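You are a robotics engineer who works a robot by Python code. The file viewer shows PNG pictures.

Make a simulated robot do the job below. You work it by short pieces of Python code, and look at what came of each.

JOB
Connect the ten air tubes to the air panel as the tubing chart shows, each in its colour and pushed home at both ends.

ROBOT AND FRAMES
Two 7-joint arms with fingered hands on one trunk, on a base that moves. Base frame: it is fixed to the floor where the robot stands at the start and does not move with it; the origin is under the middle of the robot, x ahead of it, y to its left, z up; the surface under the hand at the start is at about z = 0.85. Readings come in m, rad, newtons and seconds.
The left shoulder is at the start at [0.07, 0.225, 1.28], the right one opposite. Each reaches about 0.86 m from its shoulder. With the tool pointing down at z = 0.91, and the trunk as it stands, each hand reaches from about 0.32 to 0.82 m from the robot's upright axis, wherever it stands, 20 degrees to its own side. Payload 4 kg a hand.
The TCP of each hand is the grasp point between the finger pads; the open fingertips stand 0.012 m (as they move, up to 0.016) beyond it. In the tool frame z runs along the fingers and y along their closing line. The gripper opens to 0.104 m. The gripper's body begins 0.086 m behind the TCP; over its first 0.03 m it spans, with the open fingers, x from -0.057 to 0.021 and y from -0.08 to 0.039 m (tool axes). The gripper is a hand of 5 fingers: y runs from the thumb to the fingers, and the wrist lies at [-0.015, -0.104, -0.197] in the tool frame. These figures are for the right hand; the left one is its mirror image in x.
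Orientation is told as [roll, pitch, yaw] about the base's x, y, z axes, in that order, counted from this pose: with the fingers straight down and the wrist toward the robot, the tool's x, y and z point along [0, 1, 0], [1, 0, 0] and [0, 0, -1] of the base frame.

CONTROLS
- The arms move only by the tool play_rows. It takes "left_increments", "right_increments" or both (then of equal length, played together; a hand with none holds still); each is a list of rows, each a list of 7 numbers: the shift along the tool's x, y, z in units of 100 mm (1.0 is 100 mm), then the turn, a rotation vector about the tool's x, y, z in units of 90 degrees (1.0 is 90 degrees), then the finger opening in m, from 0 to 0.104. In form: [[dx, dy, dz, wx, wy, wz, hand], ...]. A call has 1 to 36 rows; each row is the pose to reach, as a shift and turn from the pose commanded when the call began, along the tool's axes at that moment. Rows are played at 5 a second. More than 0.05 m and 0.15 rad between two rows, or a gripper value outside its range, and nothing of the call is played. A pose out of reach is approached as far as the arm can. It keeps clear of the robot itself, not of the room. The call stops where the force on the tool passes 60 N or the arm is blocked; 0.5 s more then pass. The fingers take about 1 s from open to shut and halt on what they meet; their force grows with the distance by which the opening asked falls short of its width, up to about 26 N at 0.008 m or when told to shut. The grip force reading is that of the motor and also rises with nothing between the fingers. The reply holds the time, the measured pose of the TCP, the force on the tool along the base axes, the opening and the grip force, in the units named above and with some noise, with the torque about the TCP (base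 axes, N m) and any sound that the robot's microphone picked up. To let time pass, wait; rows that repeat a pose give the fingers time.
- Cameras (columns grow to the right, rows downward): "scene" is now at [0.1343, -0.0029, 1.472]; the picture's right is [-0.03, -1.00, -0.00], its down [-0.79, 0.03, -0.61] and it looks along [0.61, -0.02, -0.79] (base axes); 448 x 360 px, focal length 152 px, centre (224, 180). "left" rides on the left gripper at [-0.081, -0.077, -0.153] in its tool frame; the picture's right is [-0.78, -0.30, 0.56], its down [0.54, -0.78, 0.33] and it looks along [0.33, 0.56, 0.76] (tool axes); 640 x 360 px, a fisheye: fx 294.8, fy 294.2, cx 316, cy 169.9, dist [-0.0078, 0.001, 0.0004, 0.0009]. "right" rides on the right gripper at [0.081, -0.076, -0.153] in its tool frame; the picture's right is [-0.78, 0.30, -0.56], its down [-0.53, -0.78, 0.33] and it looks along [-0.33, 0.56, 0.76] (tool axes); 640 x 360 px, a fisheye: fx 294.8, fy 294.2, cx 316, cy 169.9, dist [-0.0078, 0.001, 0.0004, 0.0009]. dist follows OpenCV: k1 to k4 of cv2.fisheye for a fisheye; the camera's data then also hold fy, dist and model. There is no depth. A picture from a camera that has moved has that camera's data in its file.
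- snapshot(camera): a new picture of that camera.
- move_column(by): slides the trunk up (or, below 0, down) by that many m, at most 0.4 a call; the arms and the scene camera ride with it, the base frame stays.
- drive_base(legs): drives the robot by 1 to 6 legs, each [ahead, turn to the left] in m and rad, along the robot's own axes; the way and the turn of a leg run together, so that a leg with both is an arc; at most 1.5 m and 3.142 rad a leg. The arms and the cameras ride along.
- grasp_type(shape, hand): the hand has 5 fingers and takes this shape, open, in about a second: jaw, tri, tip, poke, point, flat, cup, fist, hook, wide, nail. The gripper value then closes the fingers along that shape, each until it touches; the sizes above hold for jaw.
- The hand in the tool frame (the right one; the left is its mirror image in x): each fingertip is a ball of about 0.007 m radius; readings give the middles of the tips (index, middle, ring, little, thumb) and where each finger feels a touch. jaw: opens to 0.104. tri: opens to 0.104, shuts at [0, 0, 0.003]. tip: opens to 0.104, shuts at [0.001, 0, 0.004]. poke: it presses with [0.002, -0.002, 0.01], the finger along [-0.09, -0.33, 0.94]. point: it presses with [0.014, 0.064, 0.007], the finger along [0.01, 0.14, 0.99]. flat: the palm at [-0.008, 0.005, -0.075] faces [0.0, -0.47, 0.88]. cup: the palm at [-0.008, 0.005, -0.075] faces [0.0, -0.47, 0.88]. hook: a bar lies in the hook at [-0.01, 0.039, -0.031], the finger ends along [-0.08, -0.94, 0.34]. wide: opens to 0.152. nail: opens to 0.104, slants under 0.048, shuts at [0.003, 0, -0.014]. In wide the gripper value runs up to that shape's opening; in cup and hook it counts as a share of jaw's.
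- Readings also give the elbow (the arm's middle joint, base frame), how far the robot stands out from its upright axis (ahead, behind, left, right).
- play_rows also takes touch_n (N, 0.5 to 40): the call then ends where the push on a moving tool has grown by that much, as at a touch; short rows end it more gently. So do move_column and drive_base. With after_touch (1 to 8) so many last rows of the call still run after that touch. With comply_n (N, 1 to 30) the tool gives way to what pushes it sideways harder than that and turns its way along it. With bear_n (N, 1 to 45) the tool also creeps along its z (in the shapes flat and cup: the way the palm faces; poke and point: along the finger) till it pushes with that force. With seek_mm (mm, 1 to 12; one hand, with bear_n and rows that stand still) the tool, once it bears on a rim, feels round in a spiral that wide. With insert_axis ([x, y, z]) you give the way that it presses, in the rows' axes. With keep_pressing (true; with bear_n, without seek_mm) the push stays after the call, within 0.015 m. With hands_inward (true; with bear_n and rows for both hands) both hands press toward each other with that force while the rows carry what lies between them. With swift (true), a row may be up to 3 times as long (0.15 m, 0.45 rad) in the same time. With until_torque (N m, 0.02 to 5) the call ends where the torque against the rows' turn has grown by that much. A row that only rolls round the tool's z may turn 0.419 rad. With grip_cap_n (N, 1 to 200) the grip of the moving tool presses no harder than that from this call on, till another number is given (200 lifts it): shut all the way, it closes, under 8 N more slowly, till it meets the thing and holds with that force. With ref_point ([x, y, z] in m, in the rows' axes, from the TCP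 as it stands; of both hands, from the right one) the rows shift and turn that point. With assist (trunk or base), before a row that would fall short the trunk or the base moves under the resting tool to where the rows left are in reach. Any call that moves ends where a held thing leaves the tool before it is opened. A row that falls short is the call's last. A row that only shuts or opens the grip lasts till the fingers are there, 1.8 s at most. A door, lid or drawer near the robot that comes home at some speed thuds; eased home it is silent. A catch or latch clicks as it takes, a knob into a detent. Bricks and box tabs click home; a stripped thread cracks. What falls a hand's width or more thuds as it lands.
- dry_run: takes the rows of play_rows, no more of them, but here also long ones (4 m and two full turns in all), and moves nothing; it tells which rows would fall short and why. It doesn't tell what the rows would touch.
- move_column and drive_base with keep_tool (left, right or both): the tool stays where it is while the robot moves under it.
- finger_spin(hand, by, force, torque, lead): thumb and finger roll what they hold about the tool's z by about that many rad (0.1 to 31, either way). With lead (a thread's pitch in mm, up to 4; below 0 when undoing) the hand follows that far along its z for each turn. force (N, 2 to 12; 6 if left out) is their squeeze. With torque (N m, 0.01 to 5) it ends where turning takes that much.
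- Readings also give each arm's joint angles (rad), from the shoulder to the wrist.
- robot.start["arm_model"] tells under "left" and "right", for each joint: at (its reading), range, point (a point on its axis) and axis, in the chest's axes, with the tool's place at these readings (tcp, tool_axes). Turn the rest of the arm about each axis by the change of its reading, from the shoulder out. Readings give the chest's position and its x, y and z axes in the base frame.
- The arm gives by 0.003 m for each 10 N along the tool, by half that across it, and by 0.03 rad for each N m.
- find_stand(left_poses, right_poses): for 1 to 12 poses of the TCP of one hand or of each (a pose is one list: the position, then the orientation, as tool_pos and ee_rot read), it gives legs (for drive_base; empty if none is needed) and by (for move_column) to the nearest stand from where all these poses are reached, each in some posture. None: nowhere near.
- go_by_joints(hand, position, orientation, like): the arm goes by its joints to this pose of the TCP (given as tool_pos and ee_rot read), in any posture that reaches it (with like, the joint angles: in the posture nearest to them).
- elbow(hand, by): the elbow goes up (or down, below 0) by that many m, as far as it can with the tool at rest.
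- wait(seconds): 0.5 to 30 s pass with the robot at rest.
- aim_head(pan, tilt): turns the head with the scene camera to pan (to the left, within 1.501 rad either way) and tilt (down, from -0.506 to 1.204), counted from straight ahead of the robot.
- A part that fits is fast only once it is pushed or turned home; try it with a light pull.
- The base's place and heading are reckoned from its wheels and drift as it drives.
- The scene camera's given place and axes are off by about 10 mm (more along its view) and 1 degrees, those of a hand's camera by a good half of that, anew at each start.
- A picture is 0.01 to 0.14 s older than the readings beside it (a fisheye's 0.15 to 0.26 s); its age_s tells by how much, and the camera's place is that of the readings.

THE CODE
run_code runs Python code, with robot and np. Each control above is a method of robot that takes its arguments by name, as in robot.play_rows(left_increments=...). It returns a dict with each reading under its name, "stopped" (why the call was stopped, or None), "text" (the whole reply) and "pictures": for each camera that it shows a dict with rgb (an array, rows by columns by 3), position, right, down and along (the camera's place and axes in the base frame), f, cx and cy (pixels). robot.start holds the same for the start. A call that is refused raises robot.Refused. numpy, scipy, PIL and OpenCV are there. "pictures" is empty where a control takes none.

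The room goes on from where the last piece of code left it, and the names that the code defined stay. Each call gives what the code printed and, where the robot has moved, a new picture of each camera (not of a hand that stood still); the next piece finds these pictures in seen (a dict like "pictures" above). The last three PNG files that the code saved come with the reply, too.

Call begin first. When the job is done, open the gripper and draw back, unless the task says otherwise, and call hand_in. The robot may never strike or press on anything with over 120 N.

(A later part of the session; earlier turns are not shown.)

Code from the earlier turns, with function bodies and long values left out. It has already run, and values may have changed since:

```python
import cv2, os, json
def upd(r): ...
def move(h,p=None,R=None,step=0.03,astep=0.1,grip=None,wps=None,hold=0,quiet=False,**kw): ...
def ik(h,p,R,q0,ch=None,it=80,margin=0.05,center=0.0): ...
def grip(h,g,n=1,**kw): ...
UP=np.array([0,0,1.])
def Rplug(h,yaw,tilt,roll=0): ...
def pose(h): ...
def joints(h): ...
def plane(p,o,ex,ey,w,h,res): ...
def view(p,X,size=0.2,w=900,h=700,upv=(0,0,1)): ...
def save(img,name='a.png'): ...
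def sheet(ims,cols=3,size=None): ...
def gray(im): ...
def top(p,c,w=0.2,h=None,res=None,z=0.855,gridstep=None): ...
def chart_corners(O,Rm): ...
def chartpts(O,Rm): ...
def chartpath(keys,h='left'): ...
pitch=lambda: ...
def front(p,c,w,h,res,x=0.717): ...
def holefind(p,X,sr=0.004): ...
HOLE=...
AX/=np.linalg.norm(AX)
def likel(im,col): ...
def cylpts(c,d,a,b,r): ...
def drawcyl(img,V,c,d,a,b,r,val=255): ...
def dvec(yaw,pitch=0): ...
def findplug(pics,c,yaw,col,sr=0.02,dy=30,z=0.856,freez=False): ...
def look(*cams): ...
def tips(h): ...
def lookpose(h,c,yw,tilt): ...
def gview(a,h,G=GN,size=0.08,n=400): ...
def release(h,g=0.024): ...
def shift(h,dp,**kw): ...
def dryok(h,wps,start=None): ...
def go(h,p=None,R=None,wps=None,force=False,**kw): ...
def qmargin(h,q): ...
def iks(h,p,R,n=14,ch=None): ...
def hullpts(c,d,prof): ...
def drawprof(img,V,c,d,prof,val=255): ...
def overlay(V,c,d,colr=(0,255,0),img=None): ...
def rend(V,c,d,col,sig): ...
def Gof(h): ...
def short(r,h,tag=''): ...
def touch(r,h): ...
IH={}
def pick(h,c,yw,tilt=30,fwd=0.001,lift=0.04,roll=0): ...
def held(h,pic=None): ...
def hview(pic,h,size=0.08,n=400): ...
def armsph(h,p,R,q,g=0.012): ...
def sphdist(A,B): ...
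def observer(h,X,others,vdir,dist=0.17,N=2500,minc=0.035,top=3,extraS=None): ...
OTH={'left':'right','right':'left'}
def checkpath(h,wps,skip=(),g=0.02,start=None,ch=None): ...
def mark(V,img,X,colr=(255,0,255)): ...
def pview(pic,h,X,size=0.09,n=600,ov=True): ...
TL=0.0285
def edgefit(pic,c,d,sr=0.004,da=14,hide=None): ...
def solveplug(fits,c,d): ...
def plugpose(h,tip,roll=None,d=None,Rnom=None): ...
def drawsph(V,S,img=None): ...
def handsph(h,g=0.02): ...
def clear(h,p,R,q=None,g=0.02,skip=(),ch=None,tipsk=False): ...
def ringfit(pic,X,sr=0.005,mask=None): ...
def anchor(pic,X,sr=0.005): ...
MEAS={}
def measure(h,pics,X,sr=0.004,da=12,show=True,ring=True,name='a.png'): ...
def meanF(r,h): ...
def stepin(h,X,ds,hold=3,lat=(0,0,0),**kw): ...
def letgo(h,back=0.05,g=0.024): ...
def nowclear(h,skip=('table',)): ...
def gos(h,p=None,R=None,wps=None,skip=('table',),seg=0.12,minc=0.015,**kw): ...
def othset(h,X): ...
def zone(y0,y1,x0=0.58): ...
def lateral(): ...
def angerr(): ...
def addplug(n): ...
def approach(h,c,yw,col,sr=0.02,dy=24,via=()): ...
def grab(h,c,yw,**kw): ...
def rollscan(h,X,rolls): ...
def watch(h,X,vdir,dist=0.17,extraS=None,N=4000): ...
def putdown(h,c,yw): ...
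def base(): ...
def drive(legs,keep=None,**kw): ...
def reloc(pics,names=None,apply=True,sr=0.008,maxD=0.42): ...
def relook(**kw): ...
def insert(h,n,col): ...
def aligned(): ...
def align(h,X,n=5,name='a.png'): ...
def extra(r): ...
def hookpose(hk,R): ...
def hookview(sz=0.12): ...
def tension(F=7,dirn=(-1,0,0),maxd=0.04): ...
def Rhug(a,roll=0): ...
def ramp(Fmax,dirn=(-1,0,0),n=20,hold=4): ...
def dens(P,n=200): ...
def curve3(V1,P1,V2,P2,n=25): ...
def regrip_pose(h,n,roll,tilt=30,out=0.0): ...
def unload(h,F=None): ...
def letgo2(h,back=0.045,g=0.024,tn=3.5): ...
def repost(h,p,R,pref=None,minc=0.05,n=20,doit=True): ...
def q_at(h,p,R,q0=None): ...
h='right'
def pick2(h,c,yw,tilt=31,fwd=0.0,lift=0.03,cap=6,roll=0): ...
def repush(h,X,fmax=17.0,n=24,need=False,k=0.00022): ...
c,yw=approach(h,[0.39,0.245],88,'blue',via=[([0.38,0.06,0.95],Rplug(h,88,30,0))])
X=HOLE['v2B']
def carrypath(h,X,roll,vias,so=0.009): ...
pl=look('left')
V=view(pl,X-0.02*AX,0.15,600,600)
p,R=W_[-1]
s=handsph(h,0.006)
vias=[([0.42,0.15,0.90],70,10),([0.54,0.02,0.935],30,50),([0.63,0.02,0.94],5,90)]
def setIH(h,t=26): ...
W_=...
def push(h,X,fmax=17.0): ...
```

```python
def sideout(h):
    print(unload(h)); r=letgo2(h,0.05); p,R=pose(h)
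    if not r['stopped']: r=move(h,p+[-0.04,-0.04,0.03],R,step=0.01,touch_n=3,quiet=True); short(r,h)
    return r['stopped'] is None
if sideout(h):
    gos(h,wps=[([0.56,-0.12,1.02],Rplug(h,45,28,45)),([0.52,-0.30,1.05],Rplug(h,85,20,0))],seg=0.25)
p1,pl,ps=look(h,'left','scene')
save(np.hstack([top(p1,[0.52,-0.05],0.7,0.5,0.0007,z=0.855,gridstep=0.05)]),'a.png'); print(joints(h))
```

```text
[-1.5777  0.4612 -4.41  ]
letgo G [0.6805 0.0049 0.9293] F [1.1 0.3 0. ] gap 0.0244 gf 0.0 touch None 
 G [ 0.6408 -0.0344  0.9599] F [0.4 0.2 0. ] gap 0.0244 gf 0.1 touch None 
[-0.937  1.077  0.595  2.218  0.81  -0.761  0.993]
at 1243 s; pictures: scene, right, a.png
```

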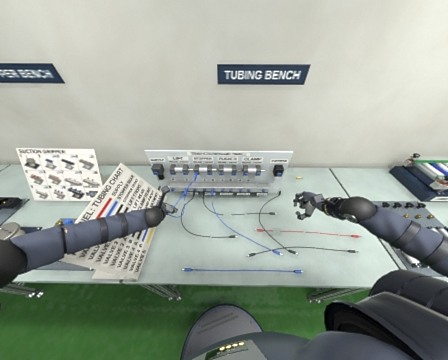

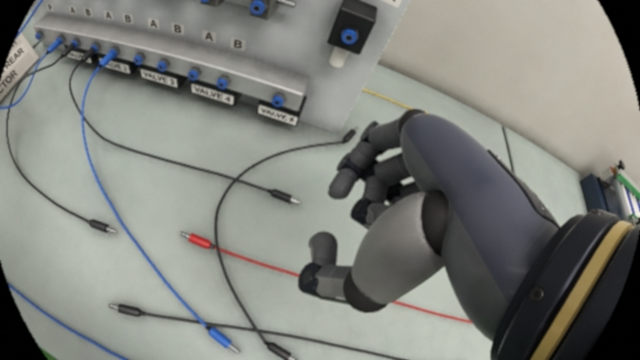

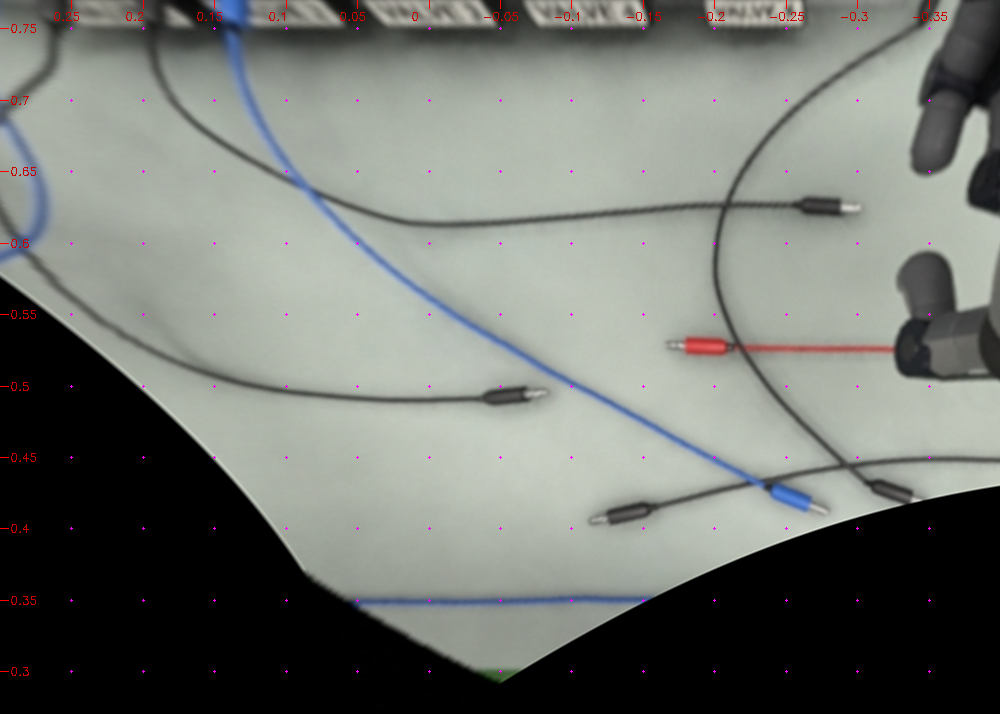

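```python
h='left'; pL,RL=pose(h); Rl=Rplug('left',-33,36,15)
r=gos(h,np.array([0.60,0.17,0.965])-Rl@Gof(h),Rl,step=0.008,touch_n=2.5); short(r,h)
r=grip(h,0.075,6); p1=look(h); p,R=pose(h)
r=move(h,p-0.07*R[:,2],R,step=0.006,touch_n=2,quiet=True); short(r,h,'back')
pl,pr=look('left','right')
save(sheet([view(p_,[0.61,0.12,0.95],0.28,500,500)['rgb'] for p_ in (p1,pl,pr)],3),'a.png')
```

```text
G [0.5992 0.1697 0.964 ] F [0.8 0.4 0.5] gap 0.0 gf 7.7 touch None 
back G [0.5731 0.2048 1.0202] F [ 0.3  0.1 -0.2] gap 0.0732 gf 0.1 touch None
at 1254 s; pictures: scene, left, a.png
```

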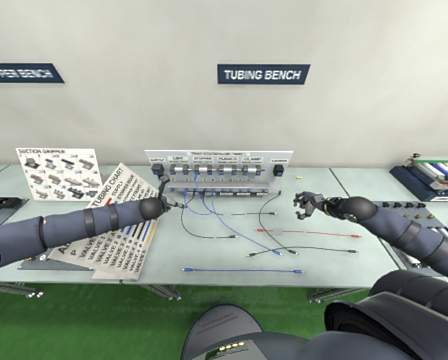

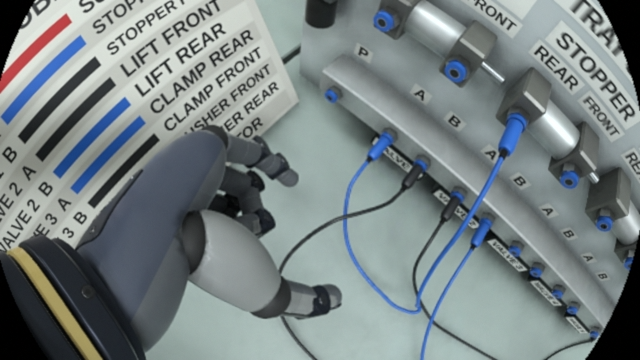

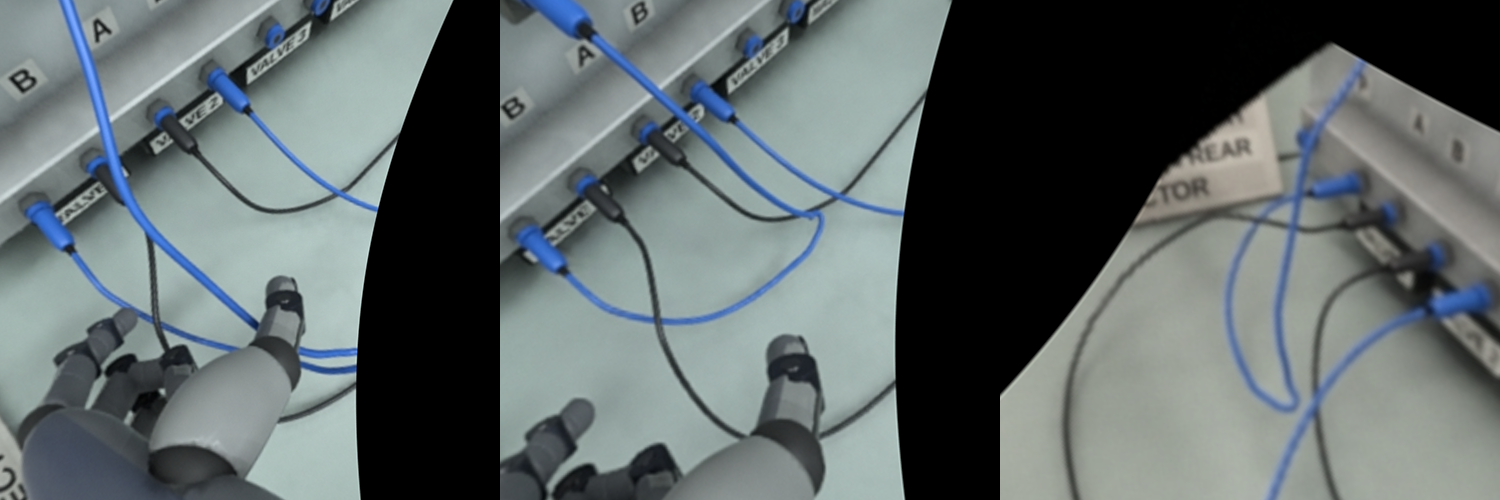

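```python
grip('left',0.024,3)
gos('left',[0.48,0.20,1.08],Rplug('left',-45,30,15),seg=0.2)
drive([[0,-np.radians(17.9)],[0.05,0]])
print(pose('left')[0],pose('right')[0],joints('left'),joints('right'))
gos('left',[0.56,0.0,1.07],Rplug('left',-60,30,15),seg=0.2)
relook(); relook(sr=0.004)
upd(robot.aim_head(pan=0.0,tilt=0.8))
pl=look('left'); save(top(pl,[0.52,-0.1],0.7,0.5,0.0007,z=0.855,gridstep=0.05),'a.png')
```

```text
base [ 0.0786 -0.034   0.4456  1.3825] None 
[0.5808 0.0508 1.0792] [ 0.4669 -0.4359  1.0494] [ 1.536  0.757 -1.93   2.08   0.742 -1.011  2.334] [-0.93   1.077  0.581  2.217  0.796 -0.761  1.   ]
reloc [0.0007 0.0028 0.0142] n 11 err px 0.18
reloc [-0.0003 -0.0003 -0.0008] n 11 err px 0.17
at 1265 s; pictures: scene, right, left, a.png
```

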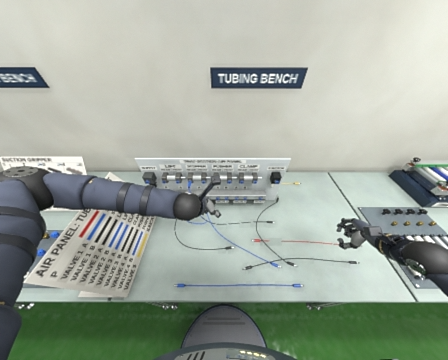

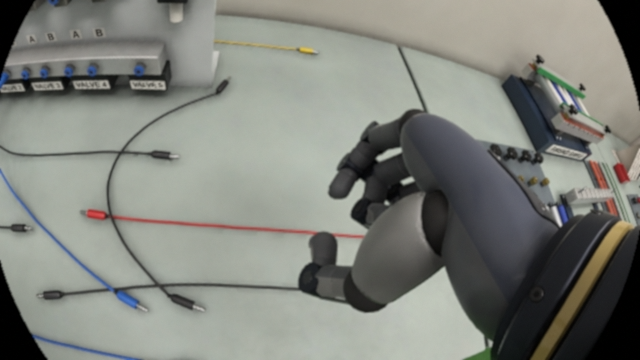

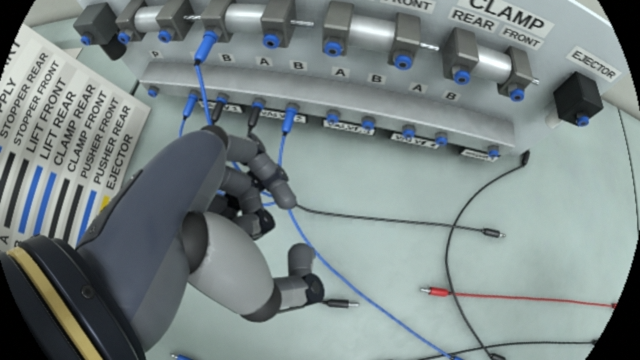

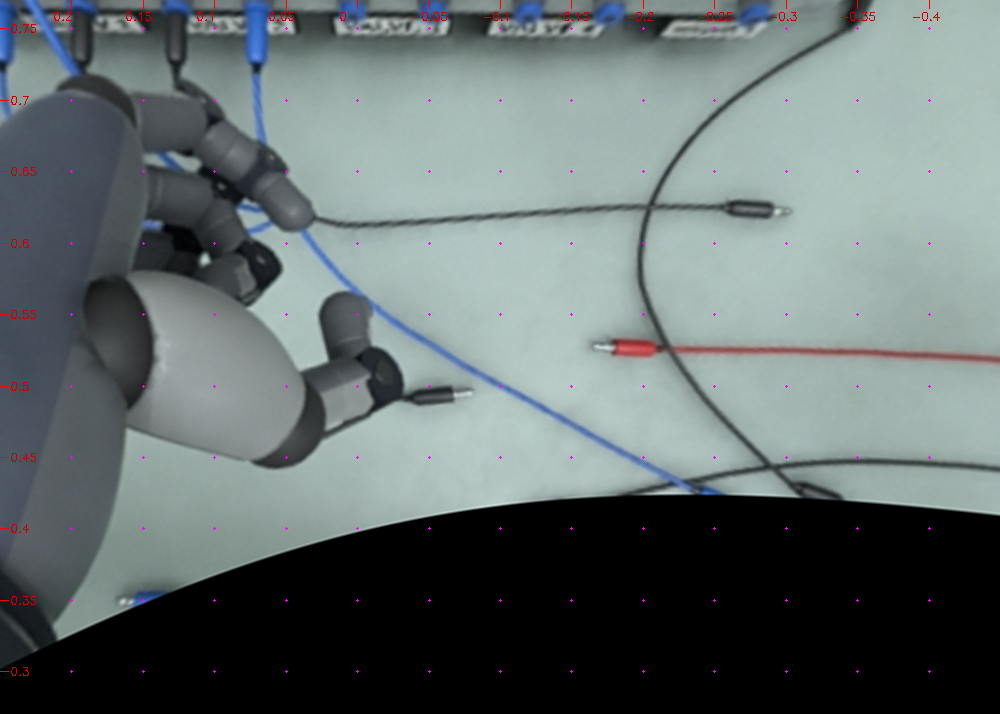

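```python
h='left'
def findtube(pic,c,yw,col,half=0.012,L=0.03):
    d=dvec(np.radians(yw)); n=np.cross(UP,d); res=0.0002; c=np.array([c[0],c[1],0.852])
    im=plane(pic,c,d,n,int(L/res),int(2*half/res),res); l=likel(im,col) if col!='black' else -gray(im).astype(np.float32)
    l=cv2.GaussianBlur(l.astype(np.float32),(0,0),5); W_=l.shape[1]
    a=l[:,:W_//2].mean(1).argmax(); b=l[:,W_//2:].mean(1).argmax(); H=l.shape[0]
    return c+n*((a+b)/2-H/2)*res+[0,0,0.001],yw+np.degrees(np.arctan2(b-a,W_/2))
def tubegrab(h,c,yw,col,tilt=22,via=(),lift=0.03):
    grip(h,0.02,2); c=np.array([c[0],c[1],0.853]); R=Rplug(h,yw,tilt); d=dvec(np.radians(yw))
    gos(h,wps=list(via)+[(c-R@Gof(h)-0.03*d+[0,0,0.045],R)],seg=0.25,minc=0.008)
    p1=look(h); c2,yw2=findtube(p1,c,yw,col); print('tube',c2,round(yw2,1),'shift',np.linalg.norm(c2-c).round(4))
    V=top(p1,c2,0.12,0.12,0.0003,z=0.852,gridstep=0.02); cv2.circle(V,(200,200),6,(0,255,0),1); save(V,'b.png')
    pick2(h,c2,yw,tilt=tilt,lift=lift,cap=6); return c2
tubegrab(h,[0.463,-0.175],-118,'blue',via=[([0.50,-0.08,0.98],Rplug(h,-100,25,0))])
p,R=pose(h); r=gos(h,p+[0.038,0.072,0.0],R,step=0.012); r=move(h,p+[0.038,0.072,-0.02],R,step=0.006,quiet=True); p1=look(h)
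release(h,0.024); shift(h,[0,0,0.05],step=0.012,quiet=True)
pl=look('left'); save(top(pl,[0.48,-0.15],0.3,0.24,0.0004,z=0.855,gridstep=0.02),'a.png')
```

```text
tube [ 0.4595 -0.1731  0.853 ] -118.0 shift 0.004
down G [ 0.4592 -0.1743  0.8573] F [-0.2 -1.3 -0.1] gap 0.019 gf 0.0 touch  [-, [0.002, -0.0199, -0.0075]] STOP stopped in row 3 (left hand): the force on the tool changed by as much
shut G [ 0.4587 -0.1737  0.8566] F [-0.   0.3  3.2] gap 0.0 gf 4.3 touch  [[0.0011, 0.006, -0.0071], [0.002, -0.0065, -0.0082]] 
8mm G [ 0.459  -0.1736  0.8645] F [ 0.1  0.1 -0.4] gap 0.0 gf 3.1 touch None 
lift G [ 0.4577 -0.1728  0.8879] F [-0.3  0.5 -0.5] gap 0.0 gf 3.0 touch None
at 1285 s; pictures: scene, left, b.png, a.png
```

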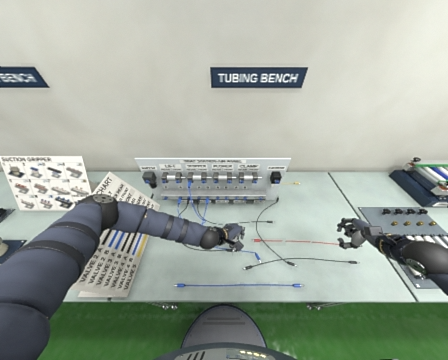

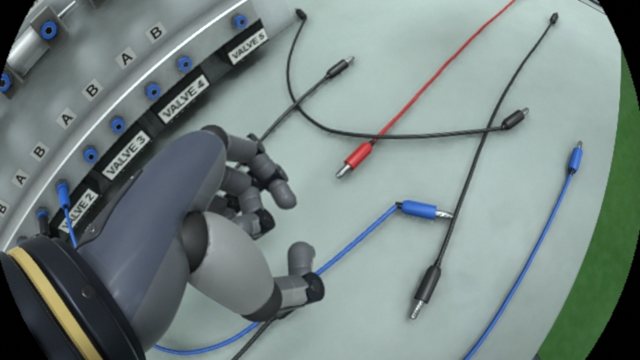

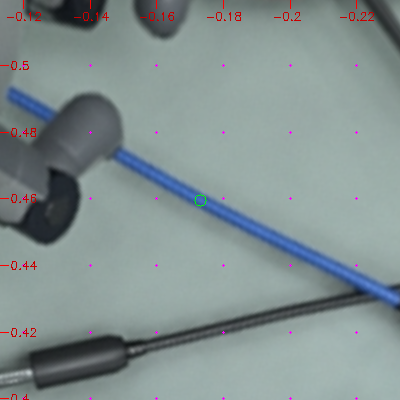

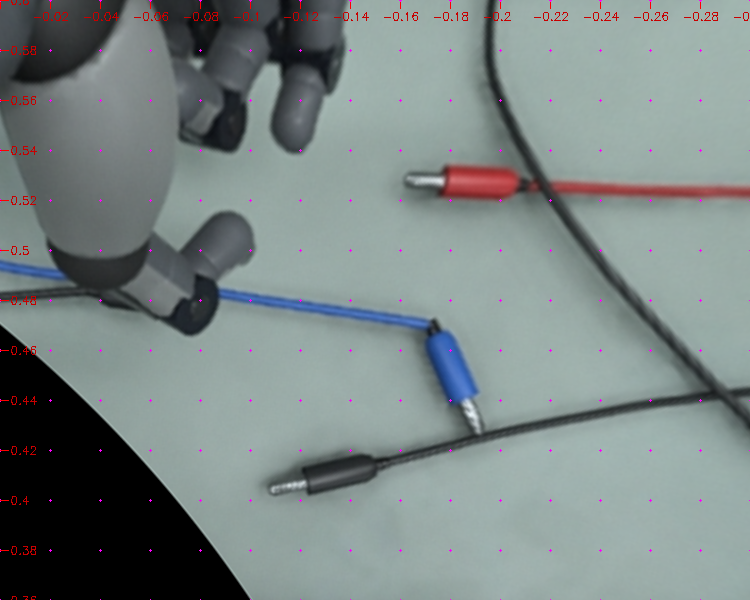

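```python
def nomIH(h,t=24):
    s=1 if h=='right' else -1; IH[h]=(np.array([s*0.002,-0.0025,-0.0108]),np.array([s*np.cos(np.radians(t)),0,np.sin(np.radians(t))]))
def planS(h,X,roll,tilts=(8,26)):
    out=[]; keep=IH[h]
    for t in tilts:
        nomIH(h,t)
        for so in (0.035,-0.0145):
            p,R=plugpose(h,X-so*AX,roll); q,e=ik(h,p,R,joints(h),it=60,center=0.02); out.append(armsph(h,p,R,q))
    IH[h]=keep; return out[::-1]
def watch2(h,X,roll,vdir,dist=0.17,extraS=None,N=5000,do=True,tilts=(8,26)):
    o_=OTH[h]; S=planS(h,X,roll,tilts); S=[S[1]]+S
    ob=observer(o_,X-0.012*AX,S,vdir,dist,N=N,extraS=extraS,top=5,minc=0.025)
    if not do: return ob
    for o in ob:
        for w in ([(o[0]+[-0.04,0.08*(1 if o_=='left' else -1),0.05],o[1]),o[:2]],[o[:2]],[(o[0]+[-0.02,0,0.1],o[1]),o[:2]]):
            c=checkpath(o_,w)
            if c[0][0]>0.02 and c[1]<0.01 and dryok(o_,w)[0]:
                gos(o_,wps=w,seg=0.2,skip=()); return True
    print('no watch path'); return False
X=HOLE['liftR']; nomIH(h); rollscan(h,X,[10,20,30,40,50,60])
ob=watch2(h,X,35,[-0.35,-0.9,0.3],0.17,extraS=zone(0.0,0.25,0.56),do=False)
```

```text
[(10, (0.02, 'cyl', 3)), (20, (0.02, 'cyl', 3)), (30, (0.02, 'cyl', 3)), (40, (0.02, 'cyl', 3)), (50, (0.019, 'c_supply', 4)), (60, (0.019, 'c_supply', 4))]
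obs 2.18 [0.7284 0.1546 1.207 ] [-0.36 -0.88  0.32] 0.261 [ 1.11  0.16 -1.3   1.15 -0.22  0.35  0.29] 0.027
obs 2.21 [0.6948 0.1752 1.2215] [-0.4  -0.86  0.33] 0.258 [ 1.06  0.03 -1.19  0.88 -0.15  0.82  0.47] 0.03
obs 2.4 [0.7355 0.1585 1.1982] [-0.45 -0.76  0.46] 0.268 [ 1.16  0.14 -1.4   1.11  0.3   0.25  0.48] 0.025
obs 2.53 [0.7527 0.1352 1.2202] [-0.56 -0.63  0.54] 0.244 [ 1.04  0.07 -1.2   1.4  -0.18 -0.56  0.31] 0.038
obs 2.54 [0.5565 0.18   1.1561] [-0.19 -0.81  0.55] 0.271 [ 0.74 -0.06 -0.75  1.46  1.2  -1.42  2.73] 0.041
at 1285 s; pictures: none, as the robot has not moved
```

```python
def zone2(y0,y1,x0=0.56,z1=1.05):
    P=np.array([[x,y,z] for x in np.arange(x0,0.70,0.03) for y in np.arange(y0,y1+0.001,0.03) for z in np.arange(0.87,z1+0.001,0.03) if z<0.97 or x>x0+(z-0.97)*0.7]); return P,np.full(len(P),0.02)
ob=watch2(h,X,55,[-0.4,-0.85,0.35],0.17,extraS=zone2(0.0,0.25,0.54),do=False,N=8000)
for t in (8,26):
    nomIH(h,t); p,R=plugpose(h,X+0.0145*AX,55); q,e=ik(h,p,R,joints(h),it=60,center=0.02); print(q.round(2),e,clear(h,p,R,q,0.006,tipsk=True))
```

```text
obs 1.82 [0.5415 0.2422 1.1052] [-0.36 -0.82  0.45] 0.2 [ 0.58 -0.19 -0.75  1.32  1.07 -1.2   2.44] 0.033
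obs 1.87 [0.5453 0.2263 1.0863] [-0.28 -0.83  0.49] 0.195 [ 0.69 -0.21 -0.76  1.23  1.04 -1.4   2.54] 0.042
obs 1.88 [0.5441 0.2237 1.0951] [-0.24 -0.85  0.48] 0.191 [ 0.71 -0.18 -0.76  1.19  1.19 -1.37  2.39] 0.045
obs 1.92 [0.5398 0.1977 1.0551] [-0.41 -0.83  0.36] 0.24 [ 0.48 -0.25 -0.68  1.45  0.62 -1.5   2.78] 0.071
obs 1.94 [0.54   0.1947 1.0397] [-0.44 -0.83  0.33] 0.242 [ 0.4  -0.22 -0.7   1.49  0.54 -1.4   2.63] 0.076
[ 1.42  0.84 -1.76  1.19  1.87 -1.06  1.92] 4.4589644152529005e-06 (0.001, 'c_supply', 4)
[ 1.28  0.97 -1.59  1.47  1.47 -0.86  2.41] 7.858131871399812e-06 (0.021, 'c_supply', 4)
at 1285 s; pictures: none, as the robot has not moved
```

```python
c,yw=approach(h,[0.453,-0.18],-155,'blue',sr=0.01); print(c,yw,joints(h))
nomIH(h); vias=[([0.46,-0.13,0.93],-120,10),([0.51,0.05,1.02],-60,25),([0.60,0.22,1.07],-10,45)]
W_=carrypath(h,X,45,vias,so=0.012); print(dryok(h,W_),checkpath(h,W_,('table',),g=0.006))
```

```text
plug blue [ 0.4549 -0.1799  0.856 ] -152.9 ncc 0.863
left t 1289.3 pos [ 0.49   -0.1619  0.8892] rpy [-30.3  -0.2 -64.9] F [0.2 0.1 0.6] gap 0.0235 gf 0.1 q [ 1.32 -0.04 -2.41  1.14  0.22  0.34  1.88] stop None 
[ 0.4549 -0.1799  0.856 ] -152.85574683875856 [ 1.319 -0.038 -2.414  1.138  0.223  0.344  1.88 ]
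(True, 'every row is in reach') ((0.036, 'c_liftR', 0), 0.0, array([ 0.78,  0.88, -0.84,  1.63,  1.  , -1.32,  2.4 ]))
at 1289 s; pictures: scene, left, a.png
```

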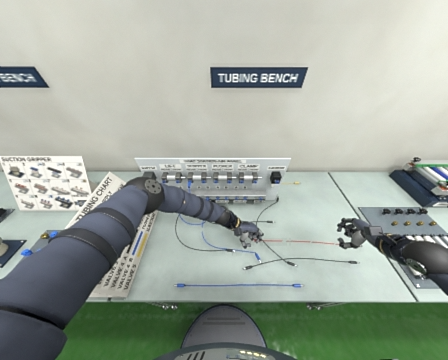

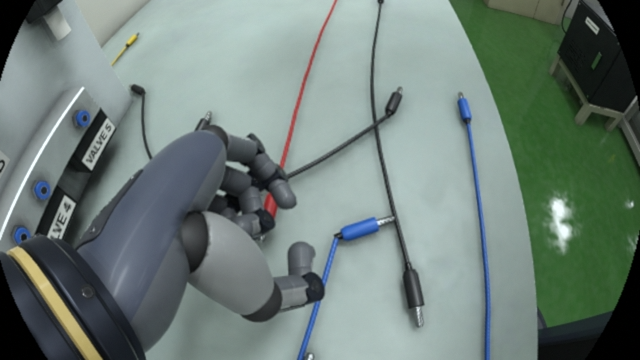

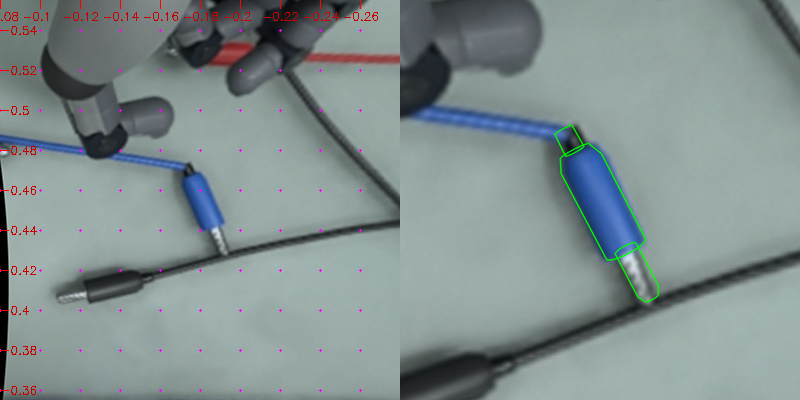

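```python
ok=pick2(h,c,yw,tilt=32,cap=7); print(ok)
if ok:
    setIH(h,24); W_=carrypath(h,X,45,vias,so=0.012)
    r=gos(h,wps=W_,step=0.035,astep=0.14,seg=0.3); short(r,h); print(joints(h))
    print(watch2(h,X,45,[-0.38,-0.83,0.42],0.18,extraS=zone2(0.0,0.25,0.54),tilts=(12,26)))
    measure(h,look(h,'right'),X,sr=0.006,da=21)
```

```text
down G [ 0.4549 -0.1788  0.8572] F [-0.   0.8  1.3] gap 0.0236 gf 0.0 touch  [[0.0037, 0.0222, -0.0084], [0.0018, -0.0216, -0.0066]] STOP stopped in row 6 (left hand): the force on the tool changed by as much
shut G [ 0.4534 -0.1801  0.8573] F [0. 0. 2.] gap 0.0068 gf 3.1 touch  [[-0.0022, 0.0044, -0.0126], [-0.0014, -0.0083, -0.014]] 
8mm G [ 0.4543 -0.1811  0.8646] F [ 0.2  0.5 -0.6] gap 0.006 gf 3.0 touch  [[-0.0039, 0.0048, -0.0129], [-0.0024, -0.0068, -0.0125]] 
lift G [ 0.453  -0.1786  0.8861] F [ 0.  -0.3 -0.4] gap 0.0061 gf 3.6 touch  [[-0.0027, 0.0037, -0.0129], [-0.0016, -0.0073, -0.0126]] 
True
 G [0.6787 0.253  1.0618] F [0.  0.2 0.3] gap 0.0057 gf 3.4 touch  [[-0.0048, 0.0042, -0.0126], [-0.0014, -0.0071, -0.013]] 
[ 1.571  0.963 -1.967  1.63   1.372 -0.862  2.609]
obs 1.96 [0.5499 0.22   1.111 ] [-0.41 -0.79  0.46] 0.249 [ 0.46 -0.21 -0.7   1.54  0.72 -1.27  2.68] 0.037
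obs 1.96 [0.54   0.1812 1.0757] [-0.41 -0.81  0.42] 0.269 [ 0.42 -0.11 -0.73  1.63  0.65 -1.3   2.48] 0.081
obs 1.98 [0.5423 0.2205 1.0874] [-0.36 -0.71  0.6 ] 0.223 [ 0.64 -0.24 -0.78  1.39  0.74 -1.5   2.64] 0.042
obs 1.98 [0.5113 0.1687 1.074 ] [-0.38 -0.86  0.34] 0.258 [ 0.48  0.01 -0.76  1.57  1.05 -1.28  2.29] 0.107
obs 2.01 [0.553  0.2002 1.1262] [-0.26 -0.86  0.45] 0.243 [ 0.61 -0.05 -0.77  1.44  1.19 -1.18  2.44] 0.051
True
ring [(0.97, array([ 0.9,  2.4, -0.8])), (0.95, array([-1.2,  0.4, -0.4]))]
fits [(0.41, (2.5, -4.2, -8.7)), (0.44, (4.5, -1.5, -6.3))]
tip-hole mm: along -11.3  y -5.6 z 0.8 | plug yaw -9.9 pitch -1.7 | err 0.25 IH (array([-0.0033, -0.0041, -0.0098]), array([-0.8414, -0.0999,  0.5311]))
at 1315 s; pictures: scene, right, left, a.png
```

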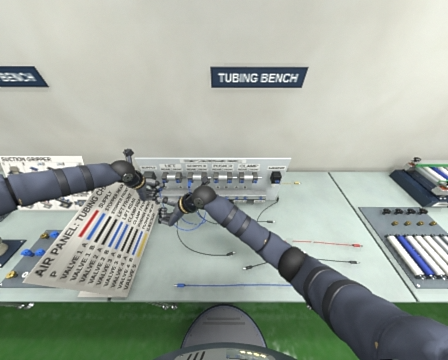

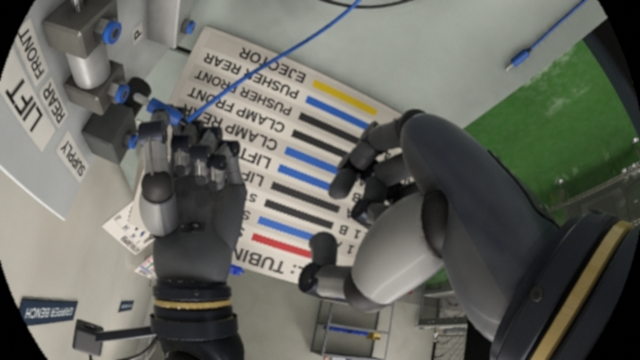

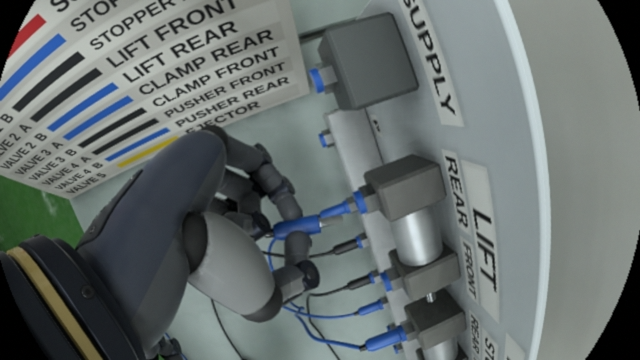

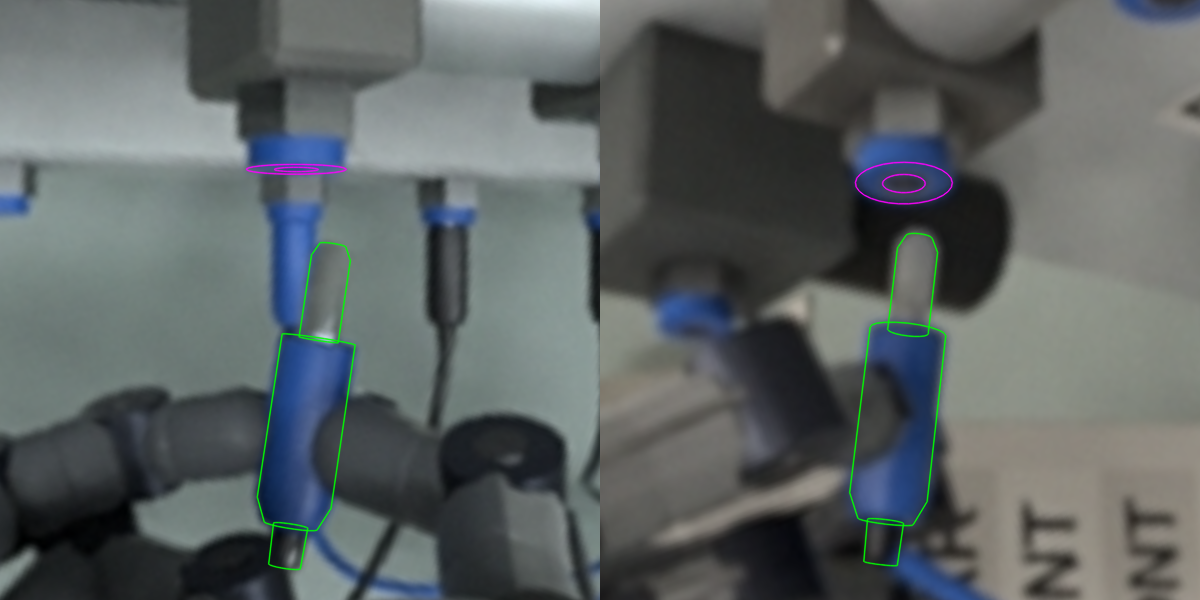

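```python
insert(h,'liftR','blue')
```

```text
ring [(0.95, array([-1.3,  1. , -0.7])), (0.96, array([-1.4,  0.6, -0.3]))]
fits [(0.42, (-0.8, 0.8, 0.0)), (0.42, (0.9, -1.1, -0.9))]
tip-hole mm: along -6.3  y -0.1 z -0.7 | plug yaw -0.5 pitch -0.8 | err 0.72 IH (array([-0.0031, -0.0029, -0.0093]), array([-0.8324, -0.0962,  0.5457]))
-0.6:-0.1 2.1:-0.1 3.6:0.5 3.7:0.9 4.5:2.7 in  [[-0.0035, 0.0045, -0.011], [-0.0029, -0.0064, -0.0128]]
0.7:3.7(0.5) 4.2:2.6(0.7) 4.3:2.7(0.7) 4.7:4.3(0.9) 4.6:5.7(0.6) 6.3:7.0(0.7) 6.7:8.3(0.9) 7.3:9.3(1.1) 9.2:10.0(1.0) 7.8:11.7(1.0) 12.2:8.8(0.7)[heard: snap] 13.8:9.0(0.8) 13.9:11.3(1.1) 14.1:13.8(1.5) 14.3:16.2(0.4) 14.6:16.4(0.5) 15.6:17.7(1.8) F [-17.7  -0.8   1.6] gf 26.1 None  [[-0.0051, 0.0058, -0.0091], [-0.0032, -0.0066, -0.0112]]
HOME liftR
at 1340 s; pictures: scene, right, left, a.png, b.png
```

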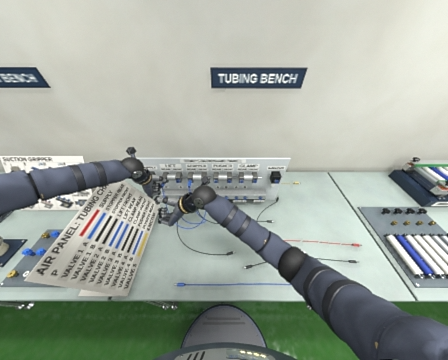

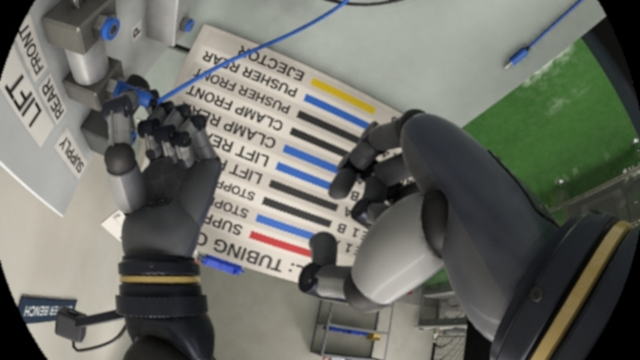

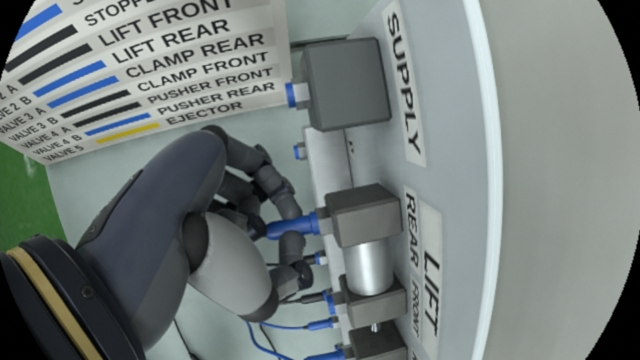

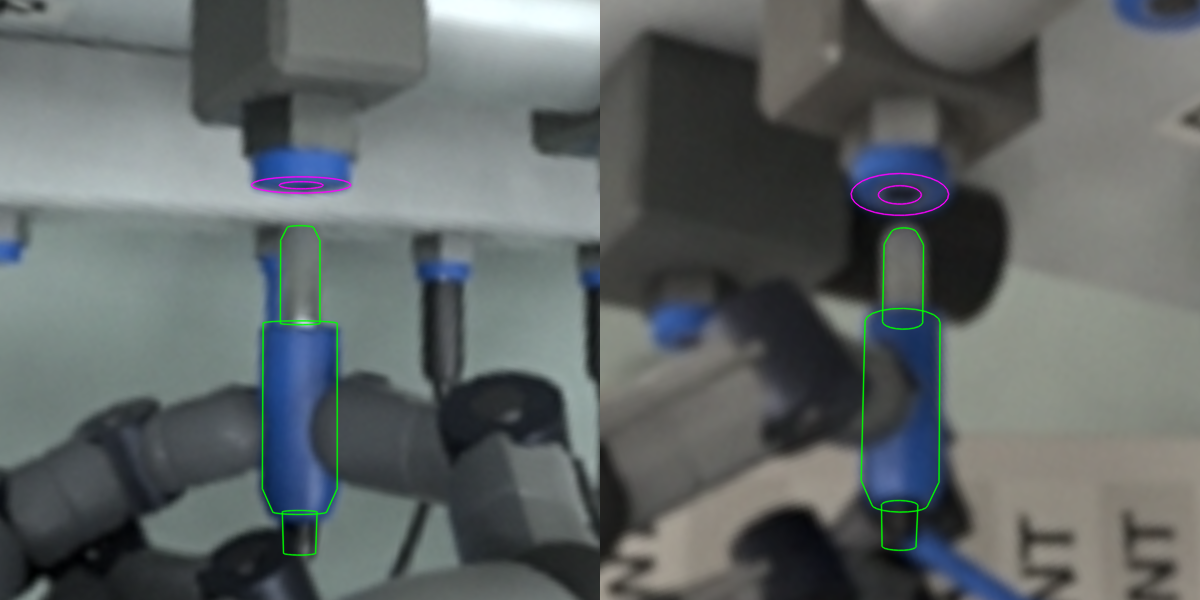

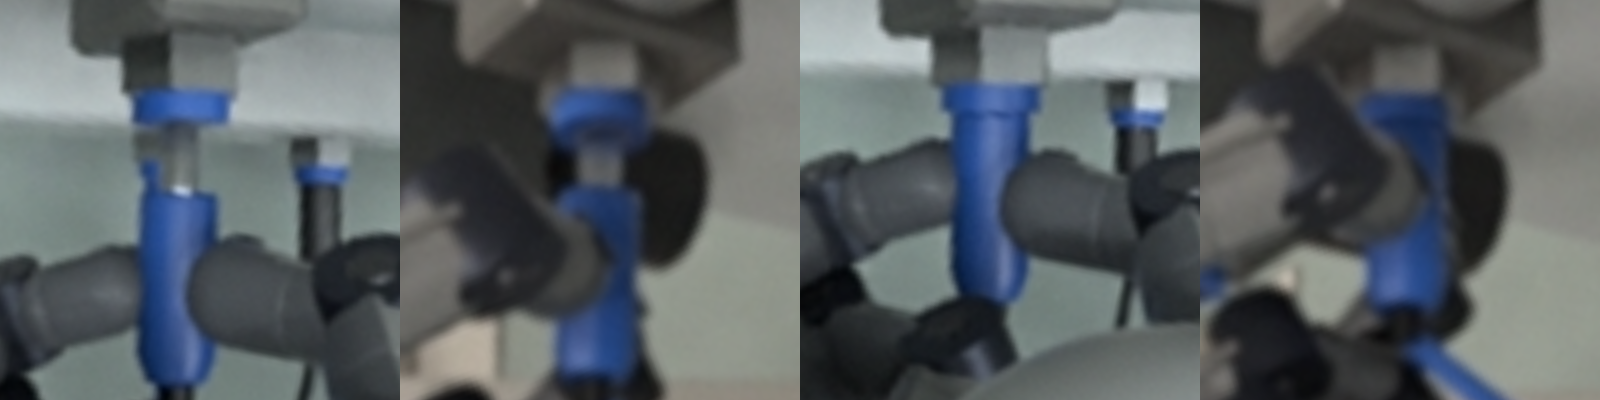

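```python
print(unload(h)); r=letgo2(h,0.05)
def parkR():
    p,R=pose('right'); gos('right',wps=[(p+[-0.03,-0.12,0.03],R),([0.50,-0.48,1.08],Rplug('right',85,20,10))],seg=0.25)
parkR()
gos(h,wps=[([0.60,0.24,1.13],None),([0.54,0.05,1.10],Rplug(h,-60,28,15))],seg=0.25)
pl=look('left'); save(view(pl,[0.62,0.08,0.93],0.45,800,700)['rgb'],'a.png')
R=Rplug(h,-92,30,0); c=np.array([0.626,-0.275,0.856]); W_=[(c-R@Gof(h)+[0,0.04,0.06],R),(c-R@Gof(h),R)]; print(dryok(h,W_),checkpath(h,W_,('table',)))
```

```text
[-1.7128  0.7107  0.4   ]
letgo G [0.6766 0.2807 1.0918] F [-0.4  0.4  0.4] gap 0.0245 gf 0.0 touch None 
(False, "left hand would fall short: row 11 (row 11: the arm would meet the robot's body; short by 0.03 m and 0.0 rad; the last pose is in reach with the trunk moved by -0.1 m; with assist the robot looks for a place from which the rows are in reach)") ((0.039, 'c_v5', 3), 0.0813, array([ 0.76, -0.35, -1.33,  0.31,  0.12, -0.34,  1.55]))
at 1361 s; pictures: scene, right, left, a.png
```

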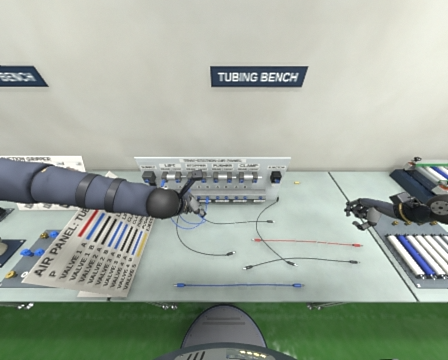

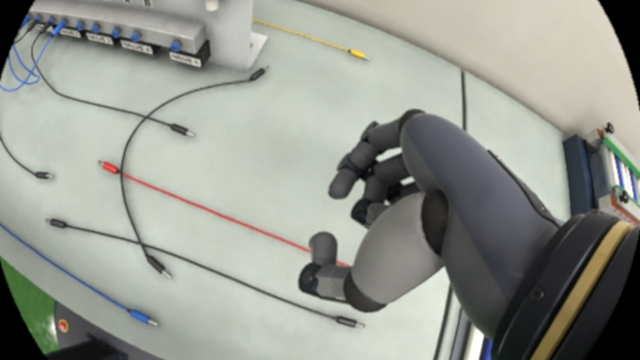

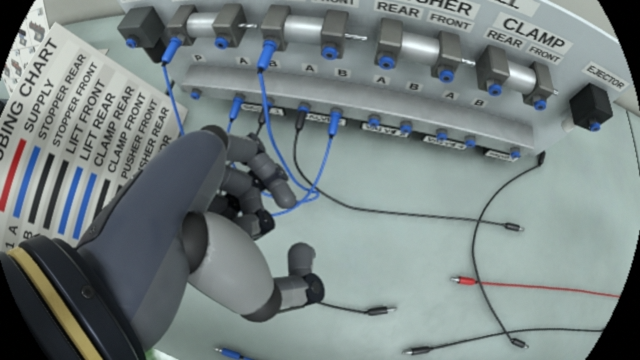

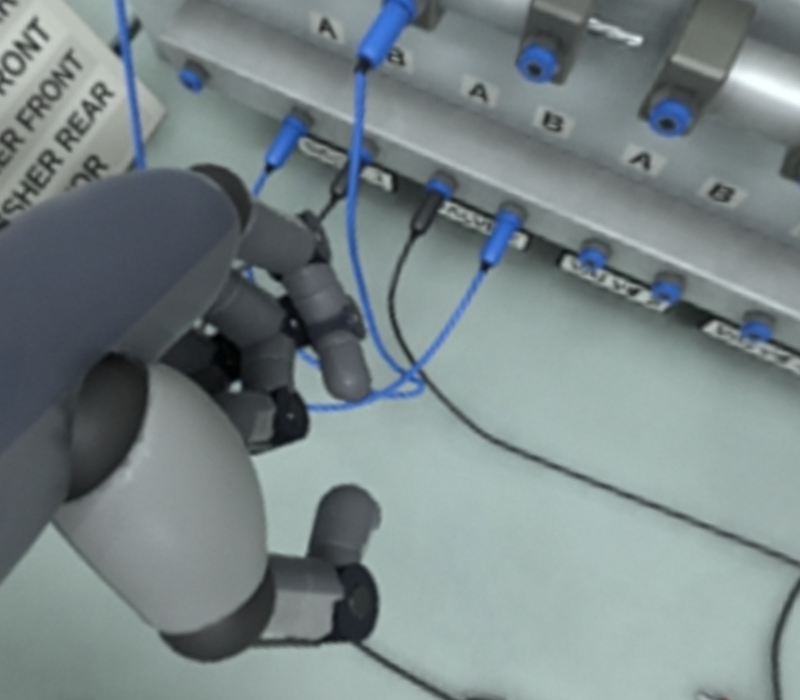

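```python
gos(h,[0.52,0.03,1.12],None)
drive([[0,-np.radians(10)],[0.04,0]]); relook(); relook(sr=0.004)
c,yw=approach(h,[0.626,-0.275],-92,'black',sr=0.012); print(c,yw,joints(h))
X=HOLE['liftF']; nomIH(h,30); rollscan(h,X,[10,20,30,40,50,60])
vias=[([0.57,-0.20,0.93],-85,10),([0.52,0.0,1.03],-55,25),([0.60,0.16,1.08],-10,35)]
W_=carrypath(h,X,35,vias,so=0.012); print(dryok(h,W_),checkpath(h,W_,('table',),g=0.006))
```

```text
base [  0.1169  -0.0373 -10.2442   1.3848] None 
reloc [0.0039 0.0018 0.0008] n 7 err px 0.11
reloc [-0.0027  0.0012 -0.0003] n 7 err px 0.07
plug black [ 0.623  -0.2718  0.856 ] -93.4 ncc 0.925
left t 1370.0 pos [ 0.6271 -0.2326  0.8916] rpy [-30.    0.2  -2.1] F [-0.2 -0.3 -0.9] gap 0.0245 gf 0.1 q [ 1.08  0.13 -1.98  1.3   0.16 -0.77  2.37] stop None 
[ 0.623  -0.2718  0.856 ] -93.43858940454123 [ 1.077  0.129 -1.977  1.302  0.157 -0.771  2.374]
[(10, (0.01, 'p_liftR', 3)), (20, (0.003, 'p_liftR', 3)), (30, (0.0, 'p_liftR', 3)), (40, (-0.0, 'p_liftR', 3)), (50, (-0.009, 'p_liftR', 4)), (60, (-0.011, 'p_liftR', 4))]
(True, 'every row is in reach') ((0.008, 'p_liftR', 3), 0.0, array([ 0.25,  0.75, -0.3 ,  2.01,  0.51, -1.66,  2.52]))
at 1370 s; pictures: scene, right, left, a.png
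```

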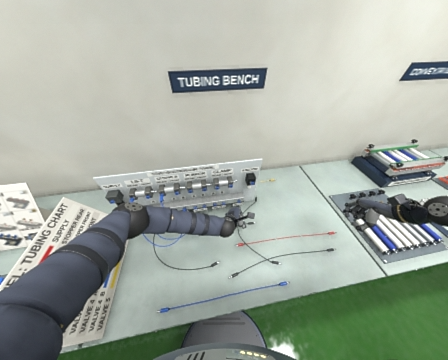

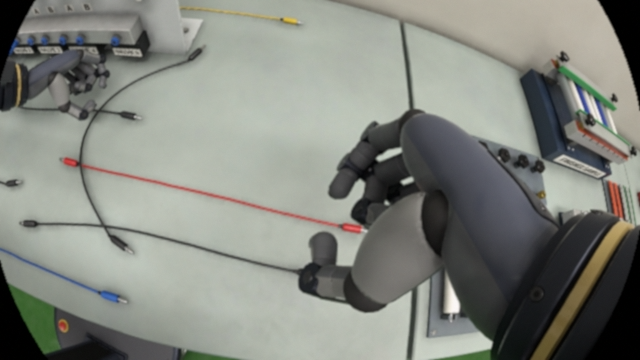

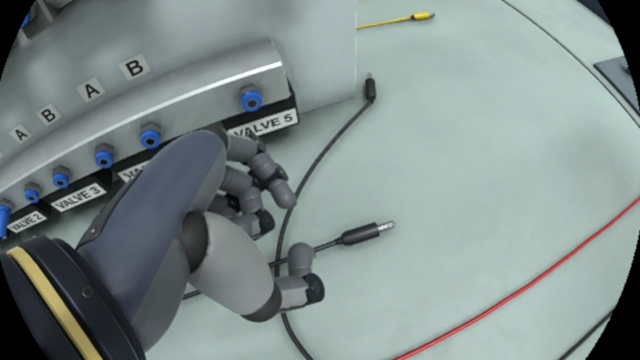

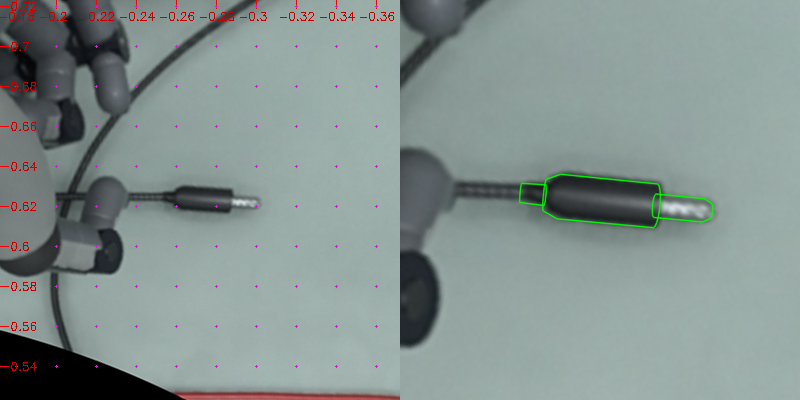

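```python
rollscan(h,X,[-15,-10,-5,0,5,10,15])
ob=watch2(h,X,8,[-0.25,-0.9,0.3],0.17,extraS=zone2(0.0,0.25,0.54),tilts=(24,32),do=False,N=8000)
W_=carrypath(h,X,8,[([0.57,-0.20,0.93],-85,5),([0.52,0.0,1.03],-55,10),([0.60,0.16,1.08],-10,10)],so=0.012); print(dryok(h,W_),checkpath(h,W_,('table',),g=0.006))
```

```text
[(-15, (0.007, 'p_stopR', 15)), (-10, (0.01, 'p_stopR', 15)), (-5, (0.013, 'p_stopR', 15)), (0, (0.016, 'p_stopR', 15)), (5, (0.013, 'p_liftR', 3)), (10, (0.01, 'p_liftR', 3)), (15, (0.006, 'p_liftR', 3))]
obs 1.86 [0.5335 0.1261 1.0851] [-0.26 -0.88  0.4 ] 0.219 [ 0.63 -0.05 -0.92  1.42  1.29 -1.35  2.26] 0.029
obs 1.93 [0.5156 0.1052 1.0709] [-0.3  -0.92  0.24] 0.236 [ 0.52  0.03 -0.89  1.43  1.43 -1.26  1.96] 0.061
obs 2.07 [0.5414 0.0845 1.0812] [-0.21 -0.94  0.28] 0.26 [ 0.62  0.03 -0.87  1.47  1.33 -1.42  2.44] 0.051
obs 2.08 [0.5528 0.0932 1.0703] [-0.12 -0.96  0.26] 0.232 [ 0.81 -0.13 -0.92  1.17  1.4  -1.66  2.76] 0.035
obs 2.12 [0.5435 0.1424 1.0625] [-0.42 -0.85  0.31] 0.24 [ 0.39 -0.11 -0.86  1.59  0.83 -1.24  2.53] 0.032
(True, 'every row is in reach') ((0.016, 'p_liftR', 3), 0.0215, array([ 0.22,  0.15, -0.11,  1.97, -0.48, -1.84,  1.85]))
at 1370 s; pictures: scene
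```

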